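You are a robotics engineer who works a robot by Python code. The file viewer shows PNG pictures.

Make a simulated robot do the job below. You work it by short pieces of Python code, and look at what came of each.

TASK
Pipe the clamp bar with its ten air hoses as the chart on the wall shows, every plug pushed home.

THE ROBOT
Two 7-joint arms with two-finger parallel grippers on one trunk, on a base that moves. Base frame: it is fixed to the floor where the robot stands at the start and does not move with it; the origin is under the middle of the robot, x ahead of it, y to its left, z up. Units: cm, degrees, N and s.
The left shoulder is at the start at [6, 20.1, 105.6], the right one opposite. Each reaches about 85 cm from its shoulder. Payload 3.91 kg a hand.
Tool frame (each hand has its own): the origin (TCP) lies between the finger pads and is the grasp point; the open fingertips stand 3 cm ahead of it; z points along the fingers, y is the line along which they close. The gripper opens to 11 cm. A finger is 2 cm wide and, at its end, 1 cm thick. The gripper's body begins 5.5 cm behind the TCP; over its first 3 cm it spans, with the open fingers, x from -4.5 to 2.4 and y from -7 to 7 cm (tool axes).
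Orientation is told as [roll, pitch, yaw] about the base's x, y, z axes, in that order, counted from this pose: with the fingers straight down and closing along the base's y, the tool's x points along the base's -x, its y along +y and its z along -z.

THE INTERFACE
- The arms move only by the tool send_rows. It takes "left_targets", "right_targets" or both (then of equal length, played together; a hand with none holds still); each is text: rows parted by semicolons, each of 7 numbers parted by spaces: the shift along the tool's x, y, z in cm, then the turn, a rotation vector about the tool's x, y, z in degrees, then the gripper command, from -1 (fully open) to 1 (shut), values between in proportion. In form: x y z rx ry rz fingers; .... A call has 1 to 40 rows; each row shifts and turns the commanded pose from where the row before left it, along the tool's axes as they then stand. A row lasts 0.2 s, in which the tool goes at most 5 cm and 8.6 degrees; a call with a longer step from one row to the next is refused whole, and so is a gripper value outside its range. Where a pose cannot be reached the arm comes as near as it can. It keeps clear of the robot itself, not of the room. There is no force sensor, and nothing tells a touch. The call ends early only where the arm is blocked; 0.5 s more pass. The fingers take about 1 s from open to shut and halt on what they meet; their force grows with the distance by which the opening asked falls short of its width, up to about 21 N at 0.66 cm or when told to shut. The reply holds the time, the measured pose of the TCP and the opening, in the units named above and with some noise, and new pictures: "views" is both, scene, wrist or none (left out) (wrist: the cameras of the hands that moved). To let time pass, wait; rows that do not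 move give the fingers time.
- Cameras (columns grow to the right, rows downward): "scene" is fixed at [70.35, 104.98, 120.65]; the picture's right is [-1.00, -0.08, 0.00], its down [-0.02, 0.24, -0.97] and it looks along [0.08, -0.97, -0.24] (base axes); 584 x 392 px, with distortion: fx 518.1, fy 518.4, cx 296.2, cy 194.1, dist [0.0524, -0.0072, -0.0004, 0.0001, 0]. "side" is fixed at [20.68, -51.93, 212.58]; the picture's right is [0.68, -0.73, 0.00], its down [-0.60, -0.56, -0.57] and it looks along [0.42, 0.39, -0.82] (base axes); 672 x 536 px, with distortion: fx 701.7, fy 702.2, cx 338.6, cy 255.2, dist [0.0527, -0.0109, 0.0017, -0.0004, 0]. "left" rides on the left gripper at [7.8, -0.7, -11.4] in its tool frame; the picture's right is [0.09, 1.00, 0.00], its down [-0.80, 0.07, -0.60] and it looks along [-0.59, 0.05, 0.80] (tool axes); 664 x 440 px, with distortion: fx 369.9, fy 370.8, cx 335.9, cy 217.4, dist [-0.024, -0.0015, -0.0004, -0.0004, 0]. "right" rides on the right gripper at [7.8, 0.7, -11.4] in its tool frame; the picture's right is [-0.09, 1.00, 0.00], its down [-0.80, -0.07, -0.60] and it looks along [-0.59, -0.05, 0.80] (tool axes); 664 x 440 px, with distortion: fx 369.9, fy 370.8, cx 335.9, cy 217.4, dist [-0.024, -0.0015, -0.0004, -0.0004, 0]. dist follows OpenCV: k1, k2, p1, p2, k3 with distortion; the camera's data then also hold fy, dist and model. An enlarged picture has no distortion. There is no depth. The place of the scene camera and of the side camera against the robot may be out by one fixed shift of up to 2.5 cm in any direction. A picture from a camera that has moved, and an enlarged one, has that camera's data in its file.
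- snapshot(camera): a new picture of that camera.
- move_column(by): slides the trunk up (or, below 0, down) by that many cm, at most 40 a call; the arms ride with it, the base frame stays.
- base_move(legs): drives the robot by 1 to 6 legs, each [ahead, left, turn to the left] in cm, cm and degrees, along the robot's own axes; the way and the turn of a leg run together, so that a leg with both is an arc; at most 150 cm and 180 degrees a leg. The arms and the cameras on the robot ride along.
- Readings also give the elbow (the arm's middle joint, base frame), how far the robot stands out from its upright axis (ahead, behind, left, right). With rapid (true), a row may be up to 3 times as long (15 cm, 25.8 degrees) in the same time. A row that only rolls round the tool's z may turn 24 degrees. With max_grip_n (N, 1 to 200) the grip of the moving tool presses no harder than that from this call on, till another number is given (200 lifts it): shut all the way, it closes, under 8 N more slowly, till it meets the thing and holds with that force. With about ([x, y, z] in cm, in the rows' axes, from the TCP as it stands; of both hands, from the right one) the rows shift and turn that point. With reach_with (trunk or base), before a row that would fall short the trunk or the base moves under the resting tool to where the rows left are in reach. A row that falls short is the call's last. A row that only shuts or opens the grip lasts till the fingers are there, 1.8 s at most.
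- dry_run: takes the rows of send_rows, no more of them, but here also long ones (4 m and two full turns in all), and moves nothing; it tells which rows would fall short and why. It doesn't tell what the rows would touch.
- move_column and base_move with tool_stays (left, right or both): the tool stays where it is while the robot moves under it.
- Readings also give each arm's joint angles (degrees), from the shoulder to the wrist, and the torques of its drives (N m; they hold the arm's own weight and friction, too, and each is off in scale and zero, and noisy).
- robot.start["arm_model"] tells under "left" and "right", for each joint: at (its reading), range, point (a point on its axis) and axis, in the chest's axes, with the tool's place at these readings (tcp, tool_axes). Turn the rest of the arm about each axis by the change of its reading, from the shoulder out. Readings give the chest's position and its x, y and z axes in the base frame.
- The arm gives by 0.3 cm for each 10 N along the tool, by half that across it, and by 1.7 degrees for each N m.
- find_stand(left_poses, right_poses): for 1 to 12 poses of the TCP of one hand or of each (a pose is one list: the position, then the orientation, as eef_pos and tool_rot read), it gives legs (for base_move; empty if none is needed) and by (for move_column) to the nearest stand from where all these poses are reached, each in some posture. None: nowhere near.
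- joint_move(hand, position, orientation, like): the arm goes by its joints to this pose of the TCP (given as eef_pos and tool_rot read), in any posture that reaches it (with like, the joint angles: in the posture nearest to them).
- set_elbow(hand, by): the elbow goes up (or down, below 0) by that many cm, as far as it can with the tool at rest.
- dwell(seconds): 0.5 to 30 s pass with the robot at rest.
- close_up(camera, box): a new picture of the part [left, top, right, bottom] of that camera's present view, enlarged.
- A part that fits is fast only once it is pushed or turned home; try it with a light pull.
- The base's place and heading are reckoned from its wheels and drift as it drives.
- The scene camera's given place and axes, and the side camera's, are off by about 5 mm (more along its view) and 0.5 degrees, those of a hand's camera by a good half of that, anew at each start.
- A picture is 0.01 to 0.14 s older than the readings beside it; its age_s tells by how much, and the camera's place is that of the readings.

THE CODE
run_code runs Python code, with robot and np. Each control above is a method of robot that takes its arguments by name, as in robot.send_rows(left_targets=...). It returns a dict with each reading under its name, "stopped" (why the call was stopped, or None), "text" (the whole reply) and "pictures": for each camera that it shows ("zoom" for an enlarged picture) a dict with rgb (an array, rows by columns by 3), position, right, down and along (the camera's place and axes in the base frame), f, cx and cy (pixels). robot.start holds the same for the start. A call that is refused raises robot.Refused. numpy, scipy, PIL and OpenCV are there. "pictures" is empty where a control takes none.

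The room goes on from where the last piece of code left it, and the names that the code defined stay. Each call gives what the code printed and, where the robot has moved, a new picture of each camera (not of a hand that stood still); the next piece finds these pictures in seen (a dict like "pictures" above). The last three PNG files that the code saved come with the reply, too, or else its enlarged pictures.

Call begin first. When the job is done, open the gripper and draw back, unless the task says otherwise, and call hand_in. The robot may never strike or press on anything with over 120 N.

Request:
begin()

```text
The code runs in /workdir/runs/start0.
clock: 0.0
left_eef_pos: [50.45, 26.09, 109.12]
left_tool_rot: [0.0, 0.0, 0.1]
left_opening: 11.01
left_joint angles: [-3.8, 23.9, -0.6, 77.4, -20.1, 80.5, 6.9]
left_joint torques: [-4.29, -11.28, 2.98, -5.66, 0.02, 0.04, 0.08]
left_elbow: [19.46, 29.8, 135.02]
right_eef_pos: [35.81, -11.58, 118.73]
right_tool_rot: [0.0, 0.2, 0.1]
right_opening: 11.01
right_joint angles: [-21.6, 8.3, 13.5, 90.5, -18.2, 93.1, 36.2]
right_joint torques: [-2.76, -6.07, 2.61, -6.35, 0.12, -0.02, 0.04]
right_elbow: [10.43, -30.0, 137.55]
trunk travel left (down, up): [-50.0, 9.0]
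robot x, y, heading: [-0.2, 0.11, 0.2]
stands out: [54.9, 28.7, 36.3, 37.5]
chest position: [0.15, 0.1, 105.64]
chest axes: [[1.0, 0.0, -0.0016], [0.0, 1.0, -0.0002], [0.0016, 0.0002, 1.0]]
at 0 s; pictures: scene, right, left, side
```

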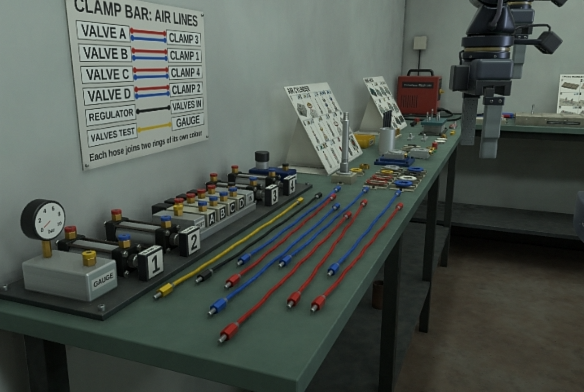

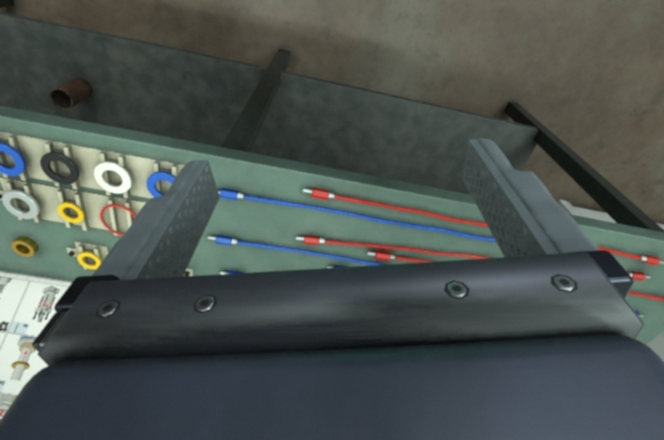

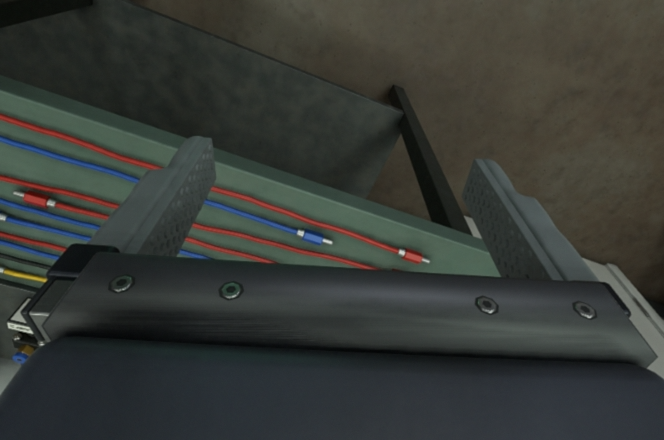

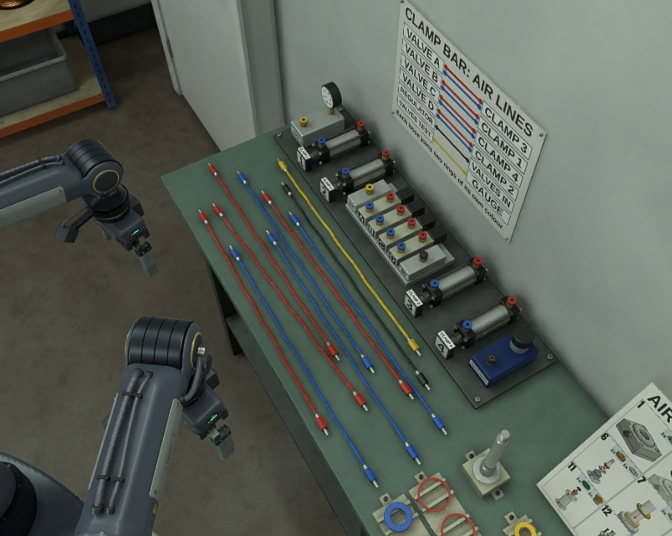

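```python
import numpy as np, cv2, json
from PIL import Image
print(robot.start.keys())
print(robot.start['arm_model'])
def save(p,name):
    Image.fromarray(p['rgb'] if isinstance(p,dict) else p).save(name)
r=robot.close_up(camera='scene',box=[50,0,230,180]); save(r['pictures']['zoom'],'a.png')
r=robot.close_up(camera='side',box=[270,70,450,260]); save(r['pictures']['zoom'],'b.png')
print({k:v for k,v in r['pictures']['zoom'].items() if k!='rgb'}, r['pictures']['zoom']['rgb'].shape)
r=robot.close_up(camera='side',box=[380,230,570,420]); save(r['pictures']['zoom'],'c.png')
```

```text
dict_keys(['stopped', 'text', 'clock', 'left_eef_pos', 'left_tool_rot', 'left_opening', 'left_joint angles', 'left_joint torques', 'left_elbow', 'right_eef_pos', 'right_tool_rot', 'right_opening', 'right_joint angles', 'right_joint torques', 'right_elbow', 'trunk travel left (down, up)', 'robot x, y, heading', 'stands out', 'chest position', 'chest axes', 'pictures', 'arm_model'])
{'left': {'at': [-3.82, 23.92, -0.6, 77.36, -20.07, 80.48, 6.92], 'range': [[-129.0, 129.0], [-84.0, 118.0], [-147.0, 147.0], [2.0, 152.0], [-164.0, 164.0], [-115.0, 115.0], [-172.0, 172.0]], 'point': [[5.85, 14.6, -15.08], [5.83, 20.12, 0.04], [9.92, 23.04, 8.85], [19.45, 29.85, 29.4], [29.23, 28.66, 27.77], [50.01, 26.14, 24.31], [50.03, 26.14, 17.3]], 'axis': [[-0.0015, 0.3427, 0.9395], [0.0672, 0.9374, -0.3418], [-0.4031, -0.2879, -0.8687], [0.0577, 0.9394, -0.3381], [-0.9794, 0.1189, 0.1633], [0.1206, 0.9927, 0.0005], [-0.0023, -0.0002, 1.0]], 'slides': [False, False, False, False, False, False, False], 'tcp': [50.06, 26.14, 3.8], 'tool_axes': [[-1.0, 0.0001, -0.0023], [0.0001, 1.0, 0.0002], [0.0023, 0.0002, -1.0]]}, 'right': {'at': [-21.65, 8.33, 13.55, 90.55, -18.25, 93.11, 36.15], 'range': [[-129.0, 129.0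], [-84.0, 118.0], [-147.0, 147.0], [2.0, 152.0], [-164.0, 164.0], [-115.0, 115.0], [-172.0, 172.0]], 'point': [[5.85, -14.64, -15.09], [5.83, -20.16, 0.03], [7.18, -23.1, 9.64], [10.33, -29.94, 32.07], [18.38, -24.06, 32.63], [35.48, -11.57, 33.83], [35.5, -11.57, 26.83]], 'axis': [[0.0015, 0.3431, -0.9393], [-0.3694, 0.8731, 0.3183], [0.1332, -0.2893, 0.948], [-0.5746, 0.7568, 0.3117], [0.8063, 0.5889, 0.0564], [-0.5898, 0.8076, -0.001], [0.0022, 0.0004, -1.0]], 'slides': [False, False, False, False, False, False, False], 'tcp': [35.53, -11.56, 13.33], 'tool_axes': [[-1.0, 0.0002, -0.0022], [0.0002, 1.0, 0.0004], [0.0022, 0.0004, -1.0]]}}
{'position': array([ 20.68, -51.93, 212.58]), 'right': array([ 0.6781, -0.735 ,  0.    ]), 'down': array([-0.604 , -0.5573, -0.5698]), 'along': array([ 0.4187,  0.3864, -0.8218]), 'f': 1990.4, 'cx': 275.3, 'cy': 523.8, 'age_s': 0.107} (538, 672, 3)
at 0 s; pictures: a.png, b.png, c.png
```

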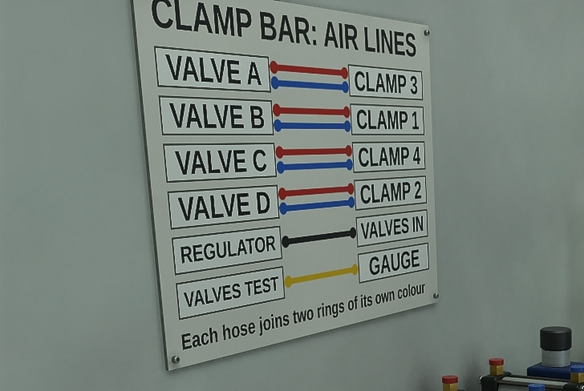

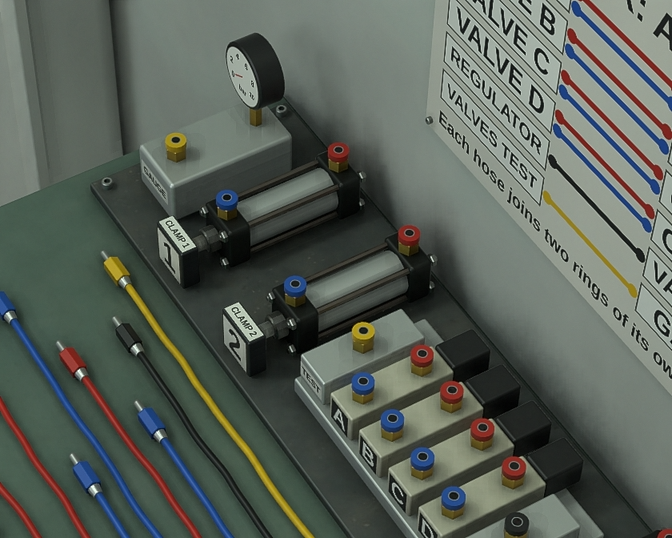

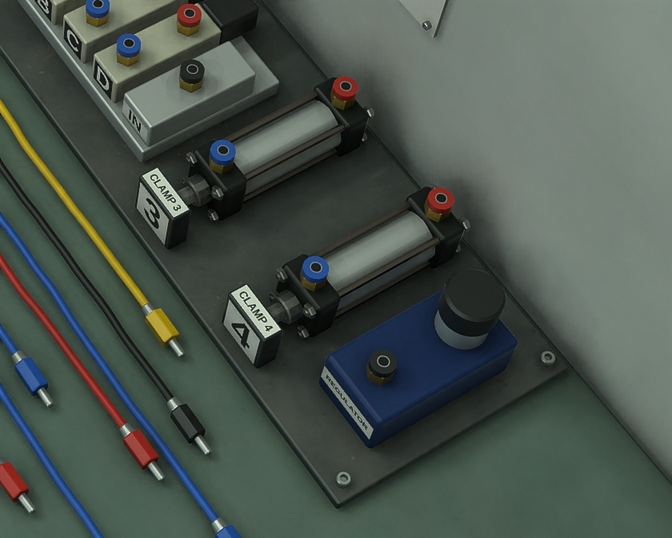

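```python
import time
for k,p in robot.start['pictures'].items():
    print(k,{a:b for a,b in p.items() if a!='rgb'})
Z={}
def zoom(cam,box,name):
    r=robot.close_up(camera=cam,box=box); p=r['pictures']['zoom']; Z[name]=p; save(p,name+'.png'); return p
zoom('scene',[0,180,180,300],'s1');zoom('scene',[140,135,320,255],'s2');zoom('scene',[140,180,420,368],'s3')
```

```text
scene {'position': array([ 70.35, 104.98, 120.65]), 'right': array([-0.9965, -0.0839,  0.    ]), 'down': array([-0.0202,  0.2404, -0.9705]), 'along': array([ 0.0814, -0.967 , -0.2412]), 'f': 518.1, 'cx': 296.2, 'cy': 194.1, 'fy': 518.4, 'dist': array([ 0.0524, -0.0072, -0.0004,  0.0001,  0.    ]), 'model': 'radial', 'age_s': 0.09}
right {'position': array([ 28.11, -10.67, 130.23]), 'right': array([ 8.870e-02,  9.961e-01, -5.000e-04]), 'down': array([ 0.8016, -0.0711,  0.5937]), 'along': array([ 0.5912, -0.0531, -0.8047]), 'f': 369.9, 'cx': 335.9, 'cy': 217.4, 'fy': 370.8, 'dist': array([-0.024 , -0.0015, -0.0004, -0.0004,  0.    ]), 'model': 'radial', 'age_s': 0.04}
left {'position': array([ 42.58,  25.55, 120.52]), 'right': array([-0.0868,  0.9962, -0.0011]), 'down': array([0.8017, 0.0704, 0.5937]), 'along': array([ 0.5915,  0.0507, -0.8047]), 'f': 369.9, 'cx': 335.9, 'cy': 217.4, 'fy': 370.8, 'dist': array([-0.024 , -0.0015, -0.0004, -0.0004,  0.    ]), 'model': 'radial', 'age_s': 0.029}
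side {'position': array([ 20.68, -51.93, 212.58]), 'right': array([ 0.6781, -0.735 ,  0.    ]), 'down': array([-0.604 , -0.5573, -0.5698]), 'along': array([ 0.4187,  0.3864, -0.8218]), 'f': 701.7, 'cx': 338.6, 'cy': 255.2, 'fy': 702.2, 'dist': array([ 0.0527, -0.0109,  0.0017, -0.0004,  0.    ]), 'model': 'radial', 'age_s': 0.107}
at 0 s; pictures: s1.png, s2.png, s3.png
```

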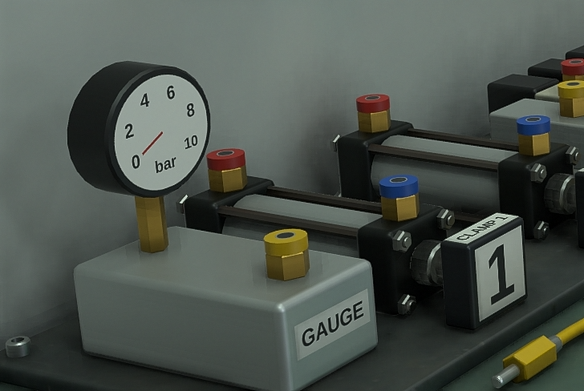

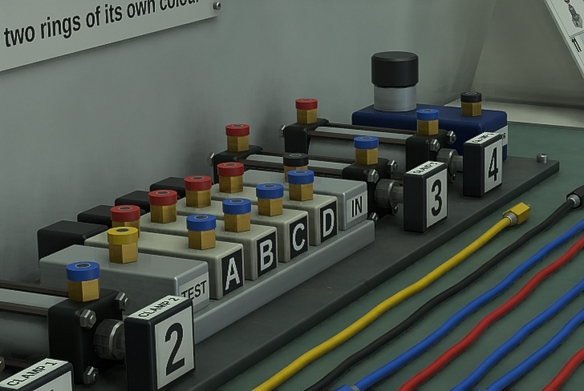

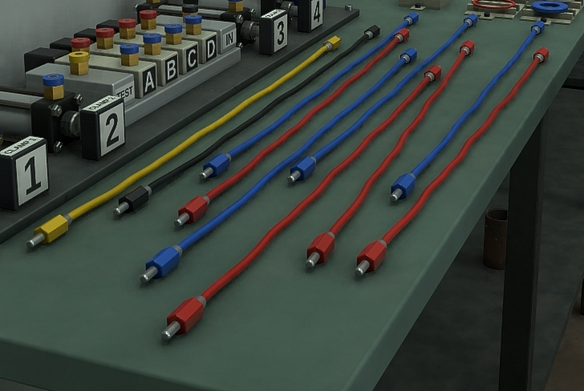

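```python
zoom('side',[270,70,450,260],'b');zoom('side',[380,230,570,420],'c')
def ray(p,u,v):
    fy=p.get('fy',p['f'])
    x=(u-p['cx'])/p['f']; y=(v-p['cy'])/fy
    if 'dist' in p and p['dist'] is not None:
        q=cv2.undistortPoints(np.array([[[x,y]]],float),np.eye(3),np.array(p['dist'],float))[0,0]; x,y=q
    d=np.array(p['along'])+x*np.array(p['right'])+y*np.array(p['down'])
    return np.array(p['position'],float), d/np.linalg.norm(d)
def proj(p,X):
    d=np.array(X,float)-p['position']; z=d@p['along']; x=d@p['right']/z; y=d@p['down']/z
    if 'dist' in p and p['dist'] is not None:
        k1,k2,p1,p2,k3=p['dist']; r2=x*x+y*y; s=1+k1*r2+k2*r2*r2+k3*r2**3
        x,y=x*s+2*p1*x*y+p2*(r2+2*x*x), y*s+p1*(r2+2*y*y)+2*p2*x*y
    return np.array([p['cx']+p['f']*x, p['cy']+p.get('fy',p['f'])*y])
def tri(rays):
    A=np.zeros((3,3));b=np.zeros(3)
    for o,d in rays:
        M=np.eye(3)-np.outer(d,d);A+=M;b+=M@o
    X=np.linalg.solve(A,b)
    return X,[round(float(np.linalg.norm(np.cross(X-o,d))),2) for o,d in rays]
def onz(p,u,v,z):
    o,d=ray(p,u,v); return o+d*(z-o[2])/d[2]
np.set_printoptions(precision=2,suppress=True,linewidth=150)
obs={'G':[('b',175,139),('s1',286,235)],'1b':[('b',226,197),('s1',398,180)],'1r':[('b',337,150),('s1',226,153)],
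'2b':[('b',295,284),('s1',534,119)],'2r':[('b',409,233),('s1',372,97)],'T':[('b',363,330),('s2',122,230)],
'Ab':[('b',362,381),('s2',201,218)],'Bb':[('b',391,418),('s2',237,202)],'Cb':[('b',422,456),('s2',270,186)],'Db':[('b',453,495),('s2',301,172)],
'Ar':[('b',421,353),('s2',125,208)],'Br':[('b',451,389),('s2',163,193)],'Cr':[('b',482,427),('s2',198,178)],'Dr':[('b',513,465),('s2',231,165)],
'IN':[('c',192,69),('s2',295,155)],'3b':[('c',222,150),('s2',366,138)],'3r':[('c',344,86),('s2',237,126)],'4b':[('c',315,267),('s2',428,111)],'4r':[('c',440,198),('s2',306,100)],'R':[('c',382,361),('s2',471,93)]}
S0={}
for k,v in obs.items():
    X,e=tri([ray(Z[n],u,w) for n,u,w in v]); S0[k]=X; print(k,X,e)
zoom('side',[190,140,340,290],'d');zoom('side',[300,330,470,500],'e')
```

```text
G [105.18  37.08  94.02] [0.82, 0.82]
1b [103.29  29.31  94.02] [0.86, 0.86]
1r [113.5   26.26  94.09] [0.91, 0.91]
2b [100.09  18.68  94.07] [0.86, 0.86]
2r [110.42  15.66  94.14] [0.93, 0.93]
T [100.14  11.54  94.12] [0.87, 0.87]
Ab [96.29  8.22 94.08] [0.86, 0.86]
Bb [95.05  4.22 94.11] [0.85, 0.85]
Cb [93.86  0.15 94.18] [0.84, 0.84]
Db [92.65 -3.86 94.21] [0.83, 0.83]
Ar [101.44   6.7   94.17] [0.89, 0.89]
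Br [100.23   2.69  94.18] [0.85, 0.85]
Cr [99.01 -1.38 94.21] [0.88, 0.88]
Dr [97.79 -5.35 94.22] [0.85, 0.85]
IN [94.03 -8.77 94.22] [0.88, 0.88]
3b [ 89.99 -14.73  94.26] [0.88, 0.88]
3r [100.31 -17.74  94.28] [0.93, 0.93]
4b [ 86.8  -25.24  94.29] [0.84, 0.84]
4r [ 97.15 -28.28  94.34] [0.92, 0.92]
R [ 84.12 -32.75  94.37] [0.88, 0.88]
at 0 s; pictures: c.png, d.png, e.png
```

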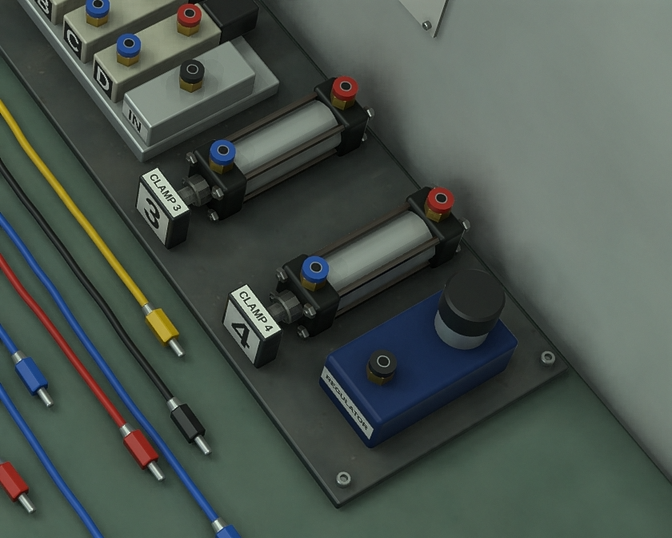

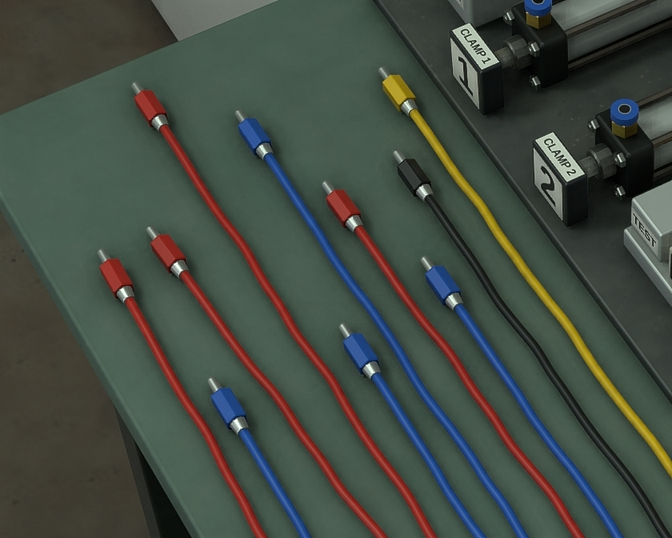

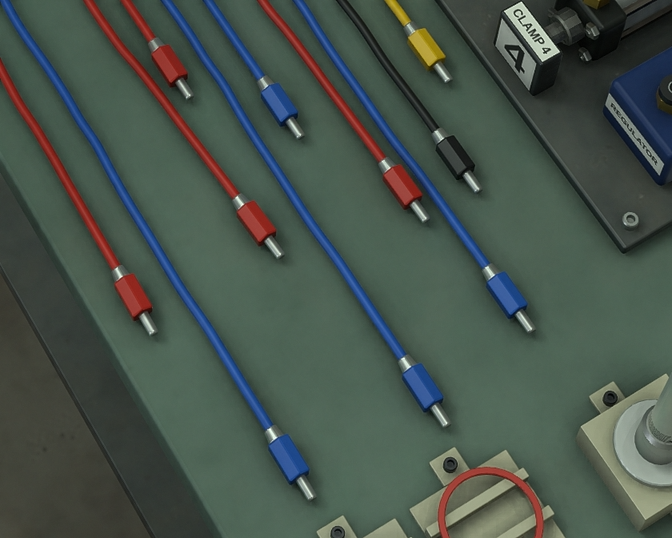

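```python
H={ # name: left end (d, s3), right end (e, s3)
'yel':([('d',397,91),('s3',53,229)],[('e',425,49),('s3',331,43)]),
'blk':([('d',412,174),('s3',136,196)],[('e',455,157),('s3',372,32)]),
'b1':([('d',441,281),('s3',217,164)],[('e',506,295),('s3',411,19)]),
'r1':([('d',342,205),('s3',193,208)],[('e',402,186),('s3',402,35)]),
'b2':([('d',253,134),('s3',162,262)],[('e',279,104),('s3',409,55)]),
'b3':([('d',360,350),('s3',303,166)],[('e',421,386),('s3',470,20)]),
'r2':([('d',149,105),('s3',186,314)],[('e',169,66),('s3',432,73)]),
'r3':([('d',166,250),('s3',321,247)],[('e',256,221),('s3',467,48)]),
'b4':([('d',228,403),('s3',403,185)],[('e',287,457),('s3',537,29)]),
'r4':([('d',115,275),('s3',372,255)],[('e',133,297),('s3',541,55)])}
th=np.radians(-16.8); U=np.array([np.cos(th),np.sin(th),0]); V=np.array([-np.sin(th),np.cos(th),0])
H0={}
for k,(a,b) in H.items():
    A,e1=tri([ray(Z[n],u,w) for n,u,w in a]);B,e2=tri([ray(Z[n],u,w) for n,u,w in b]);H0[k]=(A,B)
    print(k,A,B,e1,e2,round(np.linalg.norm(A-B),1),' uv',round(A@U,1),round(A@V,1),round(B@U,1),round(B@V,1))
for k,X in S0.items(): print(k,round(X@U,1),round(X@V,1))
for a,b in [('Ar','3r'),('Ab','3b'),('Br','1r'),('Bb','1b'),('Cr','4r'),('Cb','4b'),('Dr','2r'),('Db','2b'),('R','IN'),('T','G')]:
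    print(a,b,round(np.linalg.norm(S0[a]-S0[b]),1))
sp=robot.start['pictures']
X,e=tri([ray(sp['side'],161,177),ray(sp['scene'],299,380)]);print('corner',X,e,X@U,X@V)
X=onz(sp['side'],363,535,X[2]);print(X,X@U,X@V)
```

```text
yel [95.26 34.66 87.53] [ 79.28 -18.75  87.78] [0.76, 0.76] [0.9, 0.9] 55.7  uv 81.2 60.7 81.3 5.0
blk [90.73 28.64 87.75] [ 74.76 -24.74  87.77] [0.75, 0.75] [0.81, 0.81] 55.7  uv 78.6 53.6 78.7 -2.1
b1 [85.81 21.1  87.66] [ 70.   -32.42  87.71] [0.74, 0.74] [0.83, 0.83] 55.8  uv 76.1 45.0 76.4 -10.8
r1 [85.95 30.16 87.6 ] [ 71.08 -23.62  87.79] [0.77, 0.77] [0.78, 0.78] 55.8  uv 73.6 53.7 74.9 -2.1
b2 [86.28 38.92 87.43] [ 70.14 -14.61  87.75] [0.78, 0.78] [0.77, 0.77] 55.9  uv 71.3 62.2 71.4 6.3
b3 [78.61 20.91 87.68] [ 62.4  -32.26  87.81] [0.74, 0.74] [0.82, 0.82] 55.6  uv 69.2 42.7 69.1 -12.9
r2 [83.24 45.76 87.47] [67.55 -7.86 87.64] [0.72, 0.72] [0.82, 0.82] 55.9  uv 66.5 67.9 66.9 12.0
r3 [75.82 35.67 87.48] [ 63.44 -18.69  87.69] [0.73, 0.73] [0.72, 0.72] 55.7  uv 62.3 56.1 66.1 0.4
b4 [70.35 23.91 87.57] [ 54.19 -29.33  87.57] [0.66, 0.66] [0.75, 0.75] 55.6  uv 60.4 43.2 60.3 -12.4
r4 [72.26 36.5  87.46] [ 55.08 -16.6   87.64] [0.68, 0.68] [0.73, 0.73] 55.8  uv 58.6 55.8 57.5 0.0
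G 90.0 65.9
1b 90.4 57.9
1r 101.1 57.9
2b 90.4 46.8
2r 101.2 46.9
T 92.5 40.0
Ab 89.8 35.7
Bb 89.8 31.5
Cb 89.8 27.3
Db 89.8 23.1
Ar 95.2 35.7
Br 95.2 31.5
Cr 95.2 27.3
Dr 95.2 23.1
IN 92.6 18.8
3b 90.4 11.9
3r 101.2 12.0
4b 90.4 0.9
4r 101.2 1.0
R 90.0 -7.0
Ar 3r 24.5
Ab 3b 23.8
Br 1r 27.0
Bb 1b 26.4
Cr 4r 27.0
Cb 4b 26.4
Dr 2r 24.5
Db 2b 23.7
R IN 25.9
T G 26.0
corner [73.78 53.67 86.26] [0.62, 0.62] 55.113959560408425 72.70320127035221
[ 45.28 -34.89  86.26] 53.432385521132375 -20.314709698560787
at 0 s; pictures: none, as the robot has not moved
```

```python
from scipy.spatial.transform import Rotation as Rot, Slerp
from scipy.optimize import least_squares
R0=np.diag([-1.,1,-1])
def rpy2R(r): return Rot.from_euler('xyz',r,degrees=True).as_matrix()@R0
def R2rpy(R): return Rot.from_matrix(R@R0.T).as_euler('xyz',degrees=True)
AM=robot.start['arm_model']
def fk(h,q,allj=False):
    m=AM[h]; R=np.eye(3); t=np.zeros(3); pts=[]
    for i in range(7):
        a=np.array(m['axis'][i]);a=a/np.linalg.norm(a);p=np.array(m['point'][i])
        pts.append(R@p+t)
        Ri=Rot.from_rotvec(a*np.radians(q[i]-m['at'][i])).as_matrix()
        t=R@(p-Ri@p)+t; R=R@Ri
    P=R@np.array(m['tcp'])+t; Q=R@np.array(m['tool_axes']).T
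    return (P,Q,pts) if allj else (P,Q)
def ik(h,P,Q,q0):
    rg=np.array(AM[h]['range']); mid=rg.mean(1); half=(rg[:,1]-rg[:,0])/2
    def f(q):
        p,r=fk(h,q); return np.r_[p-P,Rot.from_matrix(r@Q.T).as_rotvec()*30,0.002*(q-q0),0.15*((q-mid)/half)**3]
    s=least_squares(f,np.clip(q0,rg[:,0]+1,rg[:,1]-1),bounds=(rg[:,0],rg[:,1]))
    return s.x,np.linalg.norm(s.fun[:6])
def toolR(a,b,phi):
    # a: plug axis (to the stem); b: unit, perpendicular, the side the fingers point to
    c,s=np.cos(np.radians(phi)),np.sin(np.radians(phi))
    z=c*a+s*b; x=-s*a+c*b
    return np.c_[x,np.cross(z,x),z]
ex,ey,ez=np.eye(3)
phi=55
for bu,cz in [(20,105.6),(20,114),(24,105.6)]:
  print('base u',bu,'chest',cz)
  ch=np.array([bu,29,cz])
  for h,sg in (('left',1),('right',-1)):
    q0=np.array(AM[h]['at'])
    for nm,P,Q in [('pick near',[58,56 if sg>0 else 0,87.5],toolR(sg*ey,-ez,phi)),('pick far',[81,61 if sg>0 else 5,87.5],toolR(sg*ey,-ez,phi)),
        ('ins far out',[101,58 if sg>0 else 1,95.5],toolR(-ez,ex,phi)),('ins cross',[92.5,19 if sg>0 else 40,95.5],toolR(-ez,ex,phi)),('ins',[90,47 if sg>0 else 12,95.5],toolR(-ez,ex,phi))]:
        P=np.array(P)-2.3*Q[:,2]-ch
        q,e=ik(h,P,Q,q0); print(h,nm,q.round(0),round(e,2),'elbow',(fk(h,q,True)[2][3]+ch).round(0))
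```

```text
base u 20 chest 105.6
left pick near [-61.  65. -68. 120.   6.  33.  93.] 0.0 elbow [ 41.  29. 128.]
left pick far [-20.  65. -39.  64. -24.  60. 103.] 0.0 elbow [ 55.  44. 123.]
left ins far out [ -10.   63.  -41.   57. -109.  -18.  -62.] 0.0 elbow [ 55.  50. 122.]
left ins cross [-34.  70.  -5.  58. -80.  34. -93.] 0.0 elbow [ 52.  36. 123.]
left ins [  -1.   44.    3.   91. -126.   20.  -69.] 0.0 elbow [ 49.  57. 129.]
right pick near [-54.  57. -61. 120. -14.  32. 109.] 0.0 elbow [ 42.  24. 131.]
right pick far [-21.  66. -26.  61. -33.  69. 115.] 0.0 elbow [ 55.  15. 122.]
right ins far out [ -6.  60. -28.  57.  49.  12. 130.] 0.0 elbow [ 55.   6. 123.]
right ins cross [-23.  73.  20.  56.  80. -47.  86.] 0.0 elbow [ 55.  17. 120.]
right ins [ -3.  45.   2.  91.  55. -20. 112.] 0.0 elbow [ 50.   2. 129.]
base u 20 chest 114
left pick near [-53.  78. -60. 118.  18.  23.  90.] 0.0 elbow [ 46.  27. 130.]
left pick far [-17.  75. -40.  62. -20.  53. 106.] 0.0 elbow [ 57.  43. 126.]
left ins far out [  2.  67. -20.  56. -98.  -6. -88.] 0.0 elbow [ 57.  55. 126.]
left ins cross [-35.  79. -13.  58. -86.  28. -79.] 0.0 elbow [ 53.  34. 127.]
left ins [   7.   55.   11.   90. -145.   28.  -56.] 0.0 elbow [ 53.  59. 131.]
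right pick near [-48.  74. -58. 118.   6.  20.  99.] 0.0 elbow [ 47.  29. 131.]
right pick far [-19.  75. -27.  59. -32.  62. 118.] 0.0 elbow [ 57.  16. 126.]
right ins far out [  4.  66. -11.  56.  58.   2. 109.] 0.0 elbow [ 57.   2. 126.]
right ins cross [-22.  81.  18.  56.  71. -44.  96.] 0.0 elbow [ 57.  18. 123.]
right ins [ 10.  56.  16.  90.  38. -31. 118.] 0.0 elbow [ 54.  -2. 130.]
base u 24 chest 105.6
left pick near [-66.  66. -70. 127.  11.  30.  89.] 0.0 elbow [ 42.  27. 128.]
left pick far [-26.  62. -45.  76. -21.  53. 104.] 0.0 elbow [ 57.  42. 125.]
left ins far out [  -5.   53.  -24.   70. -106.   -8.  -80.] 0.0 elbow [ 57.  54. 126.]
left ins cross [-37.  65.  -6.  70. -87.  35. -82.] 0.0 elbow [ 54.  37. 125.]
left ins [   2.   40.    9.  100. -133.   25.  -64.] 0.0 elbow [ 52.  59. 130.]
right pick near [-60.  59. -66. 128.  -6.  27. 102.] 0.0 elbow [ 44.  26. 131.]
right pick far [-26.  61. -29.  74. -33.  63. 118.] 0.0 elbow [ 56.  16. 125.]
right ins far out [ -3.  52. -18.  70.  58.   4. 113.] 0.0 elbow [ 56.   3. 126.]
right ins cross [-28.  67.  12.  68.  81. -45.  96.] 0.0 elbow [ 57.  18. 123.]
right ins [ -1.  41.   7. 100.  48. -25. 118.] 0.0 elbow [ 52.   0. 130.]
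at 0 s; pictures: none, as the robot has not moved
```

```python
tgt=19*U+29*V
d=tgt[:2]-np.array([-0.2,0.11])
c,s=np.cos(np.radians(0.2)),np.sin(np.radians(0.2))
a=c*d[0]+s*d[1]; l=-s*d[0]+c*d[1]
# first turn, then translate in the new axes
r=robot.base_move(legs=[[0,0,-17.0],[float(d@U[:2]),float(d@V[:2]),0]])
print(r['text'])
```

```text
clock: 3.5
left_eef_pos: [83.13, 32.0, 109.19]
left_tool_rot: [0.0, 0.1, -17.2]
left_opening: 11.01
left_joint angles: [-3.8, 24.0, -0.6, 77.3, -20.0, 80.6, 6.9]
left_joint torques: [-4.19, -11.23, 2.9, -5.79, 0.0, 0.08, 0.08]
left_elbow: [54.92, 44.55, 134.69]
right_eef_pos: [58.1, 0.27, 118.79]
right_tool_rot: [0.0, 0.1, -17.2]
right_opening: 11.01
right_joint angles: [-21.7, 8.4, 13.6, 90.5, -18.2, 93.2, 36.2]
right_joint torques: [-2.52, -6.16, 2.48, -6.45, 0.11, -0.02, 0.02]
right_elbow: [28.6, -9.62, 137.46]
trunk travel left (down, up): [-50.0, 9.0]
robot x, y, heading: [27.12, 21.93, -17.1]
stands out: [55.0, 28.7, 36.3, 37.5]
chest position: [27.32, 21.81, 105.62]
chest axes: [[0.9551, -0.2962, -0.0019], [0.2962, 0.9551, -0.0004], [0.0019, -0.0002, 1.0]]
at 4 s; pictures: scene, right, left, side
```

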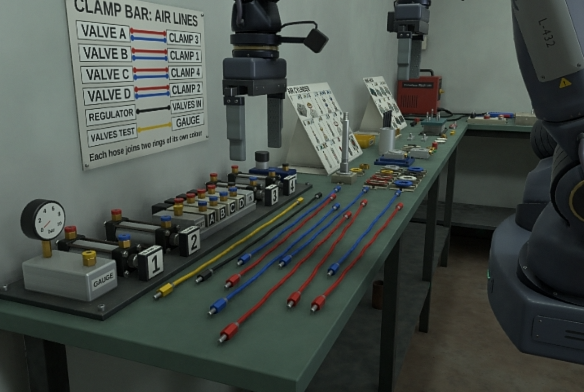

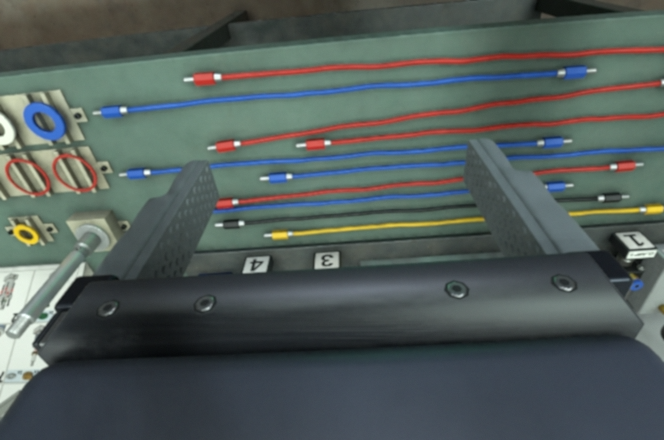

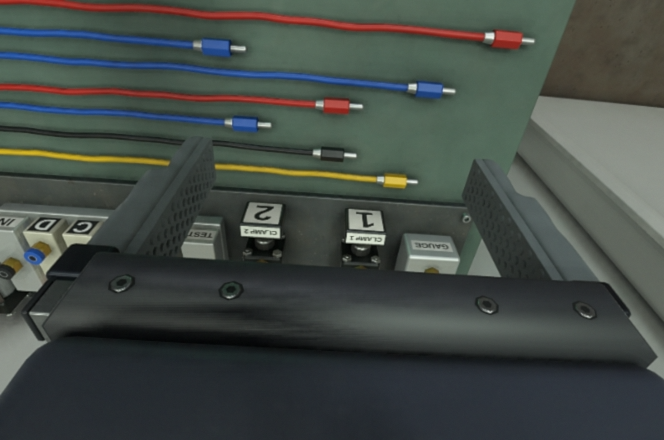

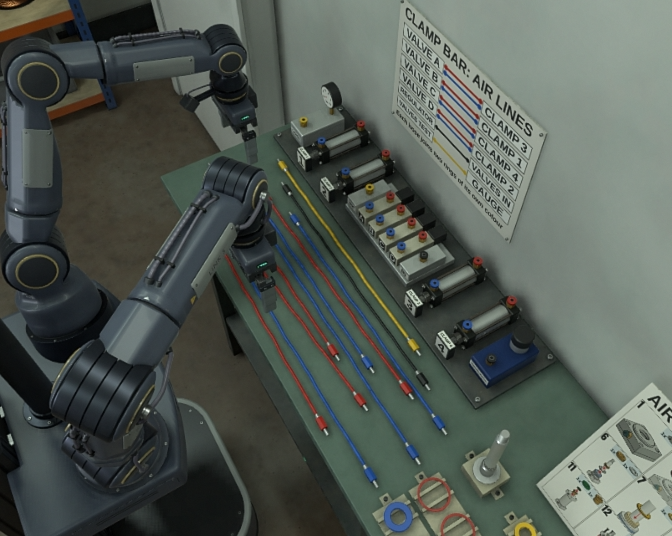

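```python
B=np.c_[U,V,[0,0,1.]]  # bench->base
def W(p):
    q=dict(p)
    for k in ('position','right','down','along'): q[k]=B.T@np.array(p[k],float)
    return q
def pose_of(r,h): return B.T@np.array(r[h+'_eef_pos']), B.T@rpy2R(r[h+'_tool_rot'])
r=robot.snapshot(camera='left'); print(r.keys()); print(r['text'])
L=[]
for i in range(6):
    r=robot.dwell(seconds=0.5); L.append(np.r_[r['left_eef_pos'],r['left_tool_rot'],r['right_eef_pos'],r['right_tool_rot']])
print(np.array(L)); print(np.std(L,0).round(3))
CMD={h:pose_of(r,h) for h in ('left','right')}
GR={'left':-1.,'right':-1.}
def gcmd(w): return float(np.clip(1-2*w/11.0,-1,1))
def interp(p0,p1,n):
    sl=Slerp([0,1],Rot.from_matrix([p0[1],p1[1]]))
    return [(p0[0]+(p1[0]-p0[0])*t,sl(t).as_matrix()) for t in np.arange(1,n+1)/n]
def nsteps(p0,p1,dp,da):
    return max(1,int(np.ceil(np.linalg.norm(p1[0]-p0[0])/dp)),int(np.ceil(np.degrees(Rot.from_matrix(p0[1].T@p1[1]).magnitude())/da)))
def rows_from(p0,path,g):
    out=[];P,Q=p0
    for i,(P1,Q1) in enumerate(path):
        d=Q.T@(P1-P); rv=np.degrees(Rot.from_matrix(Q.T@Q1).as_rotvec())
        gi=g[i] if hasattr(g,'__len__') else g
        out.append(' '.join('%.4f'%x for x in [*d,*rv,gi])); P,Q=P1,Q1
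    return out
def tp(X,Q,off=2.3): return (np.array(X,float)-off*Q[:,2],Q)
def toolR(a,b,phi):
    # camera on the stem side. a: plug axis (to the stem); b: the side the fingers point to
    c,s=np.cos(np.radians(phi)),np.sin(np.radians(phi))
    z=c*a+s*b; x=s*a-c*b
    return np.c_[x,np.cross(z,x),z]
QI=toolR(-ez,ex,45)
print(R2rpy(B@QI))
pl=tp([92,50,104],QI); pr=tp([92,12,104],QI)
r=robot.dry_run(left_targets=';'.join(rows_from(CMD['left'],interp(CMD['left'],pl,8),-1)),right_targets=';'.join(rows_from(CMD['right'],interp(CMD['right'],pr,8),-1)))
print(r['text'])
```

```text
dict_keys(['stopped', 'text', 'taken', 'pictures'])
taken
[[ 83.09  31.98 109.22   0.     0.1  -17.2   58.05   0.25 118.8    0.     0.1  -17.2 ]
 [ 83.09  31.97 109.22   0.     0.1  -17.2   57.96   0.24 118.72   0.     0.1  -17.2 ]
 [ 83.09  31.97 109.22   0.     0.1  -17.2   57.96   0.24 118.72   0.     0.1  -17.2 ]
 [ 83.09  31.97 109.22   0.     0.1  -17.2   57.96   0.24 118.72   0.     0.1  -17.2 ]
 [ 83.09  31.97 109.22   0.     0.1  -17.2   57.97   0.25 118.72   0.     0.1  -17.2 ]
 [ 83.09  31.97 109.22   0.     0.1  -17.2   57.97   0.25 118.72   0.     0.1  -17.2 ]]
[0.   0.   0.   0.   0.   0.   0.03 0.01 0.03 0.   0.   0.  ]
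[  0.  -45.  -16.8]
every row is in reach
at 7 s; pictures: scene, side
```

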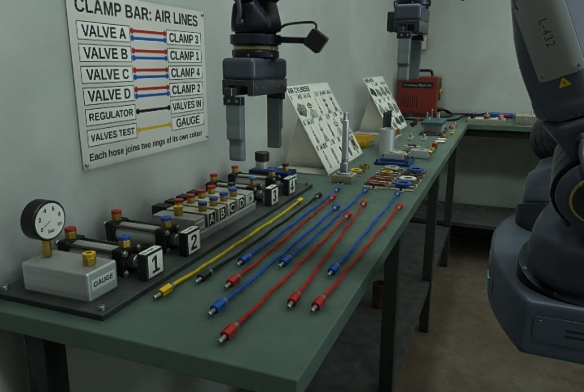

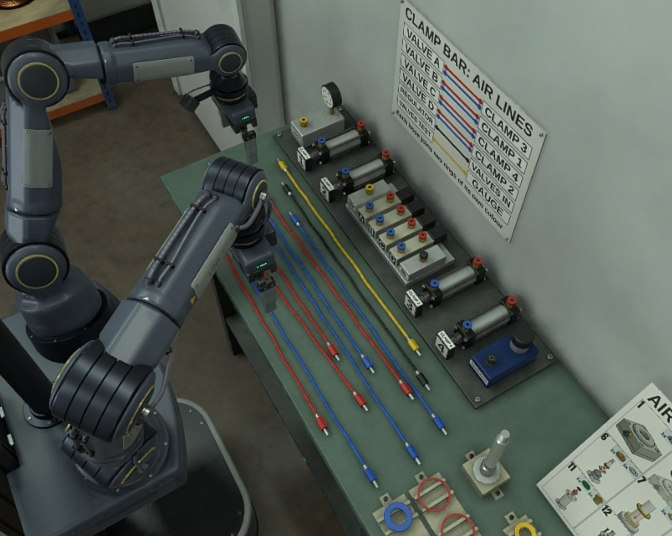

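```python
LAST={'r':robot.dwell(seconds=0.5)}
def meas(h): return pose_of(LAST['r'],h)
def play(paths,g=None,views='none',**kw):
    # paths: {hand:[poses]} ; g: {hand: value or list}
    g=g or {}
    n=max(len(p) for p in paths.values())
    rows={}
    for h,p in paths.items():
        p=list(p)+[p[-1]]*(n-len(p)); gg=g.get(h,GR[h])
        rows[h]=rows_from(CMD[h],p,gg); paths[h]=p
    for i in range(0,n,40):
        r=robot.send_rows(views=views,**{h+'_targets':';'.join(v[i:i+40]) for h,v in rows.items()},**kw)
        LAST['r']=r
        if r['stopped']:
            print('STOPPED',r['stopped'])
            for h in paths: CMD[h]=meas(h)
            return r
    for h,p in paths.items():
        CMD[h]=p[-1]; gg=g.get(h,GR[h]); GR[h]=gg[-1] if hasattr(gg,'__len__') else gg
    return r
def go(left=None,right=None,g=None,dp=2.5,da=6,**kw):
    T={h:t for h,t in (('left',left),('right',right)) if t is not None}
    n=max(nsteps(CMD[h],t,dp,da) for h,t in T.items())
    return play({h:interp(CMD[h],t,n) for h,t in T.items()},g,**kw)
def err(h):
    P,Q=meas(h); return P-CMD[h][0], np.degrees(Rot.from_matrix(Q@CMD[h][1].T).as_rotvec())
def rep():
    r=LAST['r']
    for h in ('left','right'):
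        P,Q=meas(h); e=err(h)
        print(h,'pos',P,'err',e[0],e[1],'open',r[h+'_opening'],'q',np.round(r[h+'_joint angles']),'elb',(B.T@np.array(r[h+'_elbow'])).round(0))
    print('chest',B.T@np.array(r['chest position']),'clock',r['clock'])
CMD={h:meas(h) for h in ('left','right')}
pl=tp([90,50,106],QI); pr=tp([90,12,106],QI)
go(pl,pr,g={'left':gcmd(3.5),'right':gcmd(3.5)}); rep()
```

```text
left pos [ 88.17  49.91 107.57] err [-0.21 -0.09 -0.06] [ 0.07 -0.    0.07] open 3.51 q [-10.  34.  -7.  78. -34.  27.  23.] elb [ 45.  55. 133.]
right pos [ 88.49  12.   107.83] err [ 0.12 -0.    0.2 ] [ 0.  -0.1  0. ] open 3.45 q [-11.  37.  -0.  76. -46.  30.  35.] elb [ 45.   3. 132.]
chest [ 19.9   28.74 105.62] clock 11.1
at 11 s; pictures: scene, right, left, side
```

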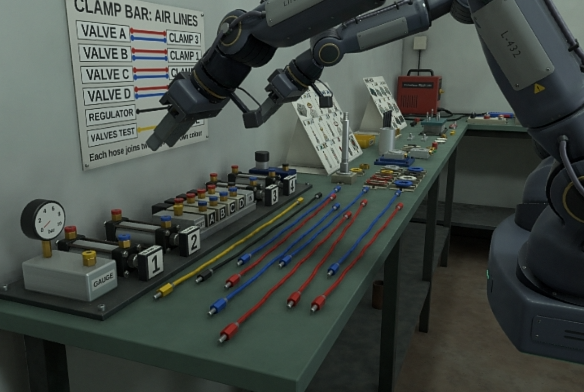

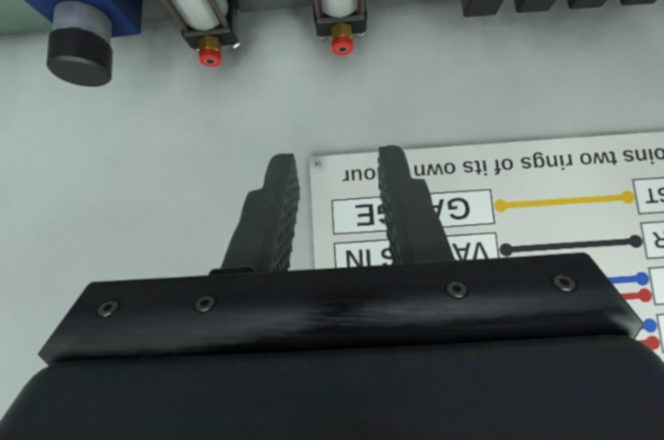

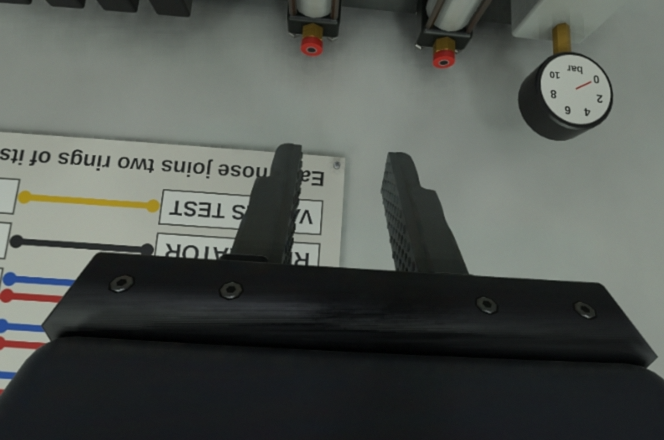

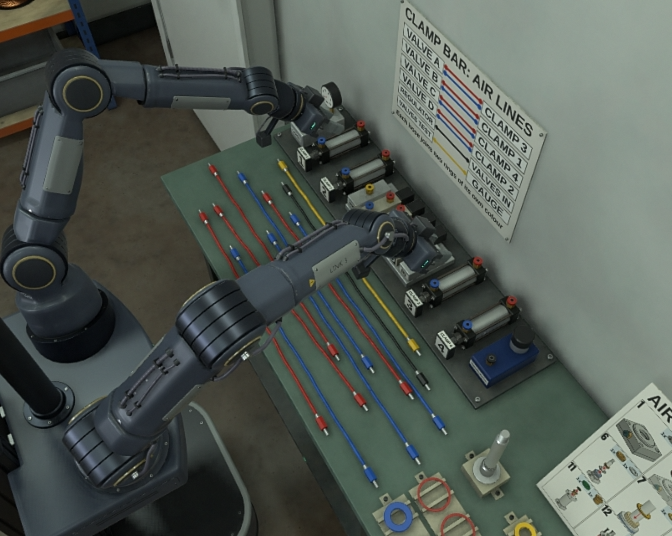

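```python
def zoom(cam,box,name=None):
    r=robot.close_up(camera=cam,box=[int(round(b)) for b in box]); p=W(r['pictures']['zoom'])
    if name: Z[name]=p; save(p,name+'.png')
    return p
zoom('scene',[130,50,280,160],'a'); p=zoom('left',[257,10,367,84],'b'); print({k:v for k,v in p.items() if k!='rgb'})
zoom('scene',[132,112,230,178],'c')
print({k:v for k,v in W(seen['left']).items() if k!='rgb'})
```

```text
{'position': array([ 74.74,  49.21, 110.06]), 'right': array([-0.06,  1.  , -0.06]), 'down': array([0.15, 0.07, 0.99]), 'along': array([ 0.99,  0.05, -0.15]), 'f': 2167.2, 'cx': 472.7, 'cy': 1222.1, 'age_s': 0.025}
{'position': array([ 74.74,  49.21, 110.06]), 'right': array([-0.06,  1.  , -0.06]), 'down': array([0.15, 0.07, 0.99]), 'along': array([ 0.99,  0.05, -0.15]), 'f': 369.9, 'cx': 335.9, 'cy': 217.4, 'fy': 370.8, 'dist': array([-0.02, -0.  , -0.  , -0.  ,  0.  ]), 'model': 'radial', 'age_s': 0.025}
at 11 s; pictures: a.png, b.png, c.png
```

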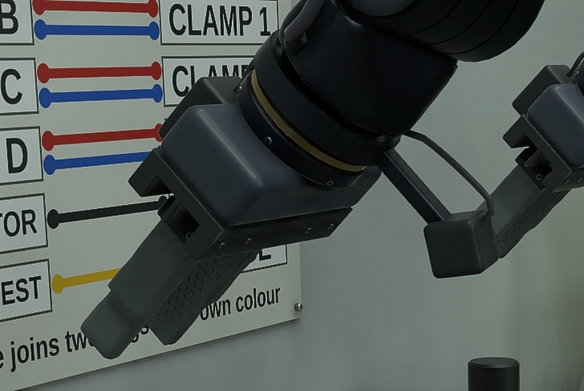

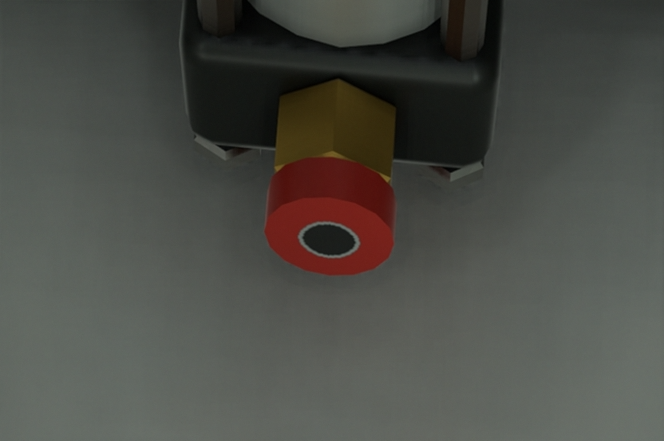

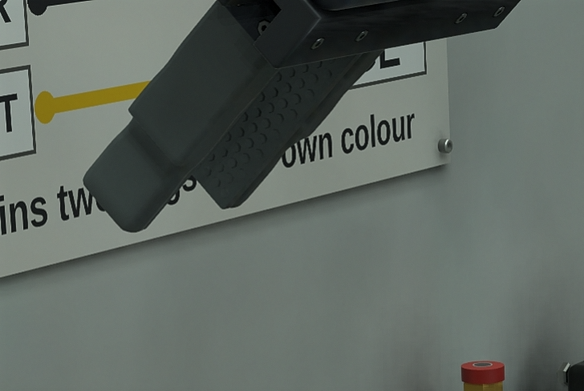

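```python
S={k:B.T@v for k,v in S0.items()}
def projN(p,X):
    d=X-p['position']; z=d@p['along']
    return np.stack([p['cx']+p['f']*(d@p['right'])/z,p['cy']+p['f']*(d@p['down'])/z],-1)
def rectify(p,C,half,res=60):
    n=int(2*half*res)+1; g=(np.arange(n)-(n-1)/2)/res
    X=C+g[None,:,None]*ex+g[:,None,None]*ey
    uv=projN(p,X).astype(np.float32)
    return cv2.remap(p['rgb'],uv[...,0],uv[...,1],cv2.INTER_LINEAR),g
def ringtmpl(res=60,r0=0.365,w=0.05,R=0.65):
    n=int(2*R*res)//2*2+1; g=(np.arange(n)-(n-1)/2)/res; rr=np.hypot(*np.meshgrid(g,g))
    return np.exp(-0.5*((rr-r0)/w)**2).astype(np.float32)
def findring(p,C,half=2.2,res=60):
    im,g=rectify(p,C,half,res); m=im.min(2).astype(np.float32); T=ringtmpl(res)
    s=cv2.matchTemplate(m,T,cv2.TM_CCOEFF_NORMED); s[~np.isfinite(s)]=0
    j,i=np.unravel_index(s.argmax(),s.shape); o=(T.shape[0]-1)//2
    di=dj=0
    if 0<i<s.shape[1]-1 and 0<j<s.shape[0]-1:
        di=0.5*(s[j,i-1]-s[j,i+1])/(s[j,i-1]-2*s[j,i]+s[j,i+1]-1e-9); dj=0.5*(s[j-1,i]-s[j+1,i])/(s[j-1,i]-2*s[j,i]+s[j+1,i]-1e-9)
    X=C+ex*(g[i+o]+di/res)+ey*(g[j+o]+dj/res)
    return projN(p,X),float(s.max()),X,im
SZ={'left':(664,440),'right':(664,440),'scene':(584,392),'side':(672,536)}
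def zoom_at(cam,full,X,mag=6):
    w,hh=SZ[cam]; u,v=proj(full,X); bw,bh=w/mag,hh/mag
    l=np.clip(u-bw/2,0,w-bw); t=np.clip(v-bh/2,0,hh-bh)
    return zoom(cam,[l,t,l+bw,t+bh])
OBS=[]
def snap(cam): return W(robot.snapshot(camera=cam)['pictures'][cam])
def collect(cam,tag,maxn=8,half=2.2):
    full=snap(cam); w,hh=SZ[cam]; c=[]
    for k,X in S.items():
        if (X-full['position'])@full['along']<5: continue
        u,v=proj(full,X)
        if 20<u<w-20 and 15<v<(245 if cam in('left','right') else hh-10): c.append((np.linalg.norm(X-full['position']),k))
    out=[]
    for _,k in sorted(c)[:maxn]:
        p=zoom_at(cam,full,S[k]); uv,sc,X,im=findring(p,S[k],half)
        OBS.append(dict(cam=cam,tag=tag,k=k,uv=uv,sc=sc,p={a:b for a,b in p.items() if a!='rgb'})); out.append('%s %.2f %s'%(k,sc,(X-S[k])[:2]))
    print(cam,tag,'; '.join(out))
def Qt(pitch,yaw,roll=0): return rpy2R([roll,-pitch,yaw])
def lookpose(X,Q,dist=27):
    d=Q@np.array([-np.sin(np.radians(18)),0,np.cos(np.radians(18))])
    cam=np.array(X)-dist*d
    return (cam-Q@np.array([7.8,0,-11.4]),Q)
t0=time.time()
collect('left',0);collect('right',0)
a=lookpose([93,46,94],Qt(20,0));b=lookpose([93,14,94],Qt(20,0));print(a[0],b[0])
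go(a,b,g={'left':-1,'right':-1}); rep()
collect('left',1);collect('right',1); print(time.time()-t0)
```

```text
left 0 2r 0.15 [-1.47 -0.08]; 1r 0.66 [-1.52 -0.09]; R 0.00 [-1.55 -1.55]
right 0 3r 0.72 [-1.51  0.78]; 4r 0.21 [-0.23 -1.3 ]
[ 87.61  46.   107.23] [ 87.61  14.   107.23]
left pos [ 87.37  45.92 107.31] err [-0.24 -0.08  0.08] [-0.09  0.1  -0.13] open 11.01 q [-10.  46.  -0.  52. -24.  66.  14.] elb [ 50.  53. 129.]
right pos [ 87.54  14.07 107.36] err [-0.07  0.07  0.13] [ 0.09 -0.1   0.13] open 10.99 q [-10.  49.   8.  50. -32.  68.  19.] elb [ 50.   5. 128.]
chest [ 19.92  28.76 105.58] clock 12.8
left 1 2b 0.70 [0.06 0.84]; Ab 0.31 [1.31 1.35]; T 0.73 [-0.18  1.32]; 1b 0.76 [ 0.12 -0.12]; Bb 0.39 [-1.55 -1.55]; Ar 0.42 [-0.48 -0.46]; Cb 0.68 [ 0.02 -1.45]; Br 0.41 [-0.49  0.18]
right 1 3b 0.69 [-0.01  1.04]; Db 0.62 [0.18 0.14]; IN 0.70 [-0.13  0.46]; Cb 0.73 [ 0.25 -0.16]; 4b 0.21 [-1.55  1.35]; Dr 0.83 [-0.18  0.05]; Bb 0.74 [ 0.37 -0.48]; Cr 0.85 [-0.15 -0.23]
23.766016721725464
at 13 s; pictures: scene, right, left, side, 052_zoom.png, 053_zoom.png, 054_zoom.png
```

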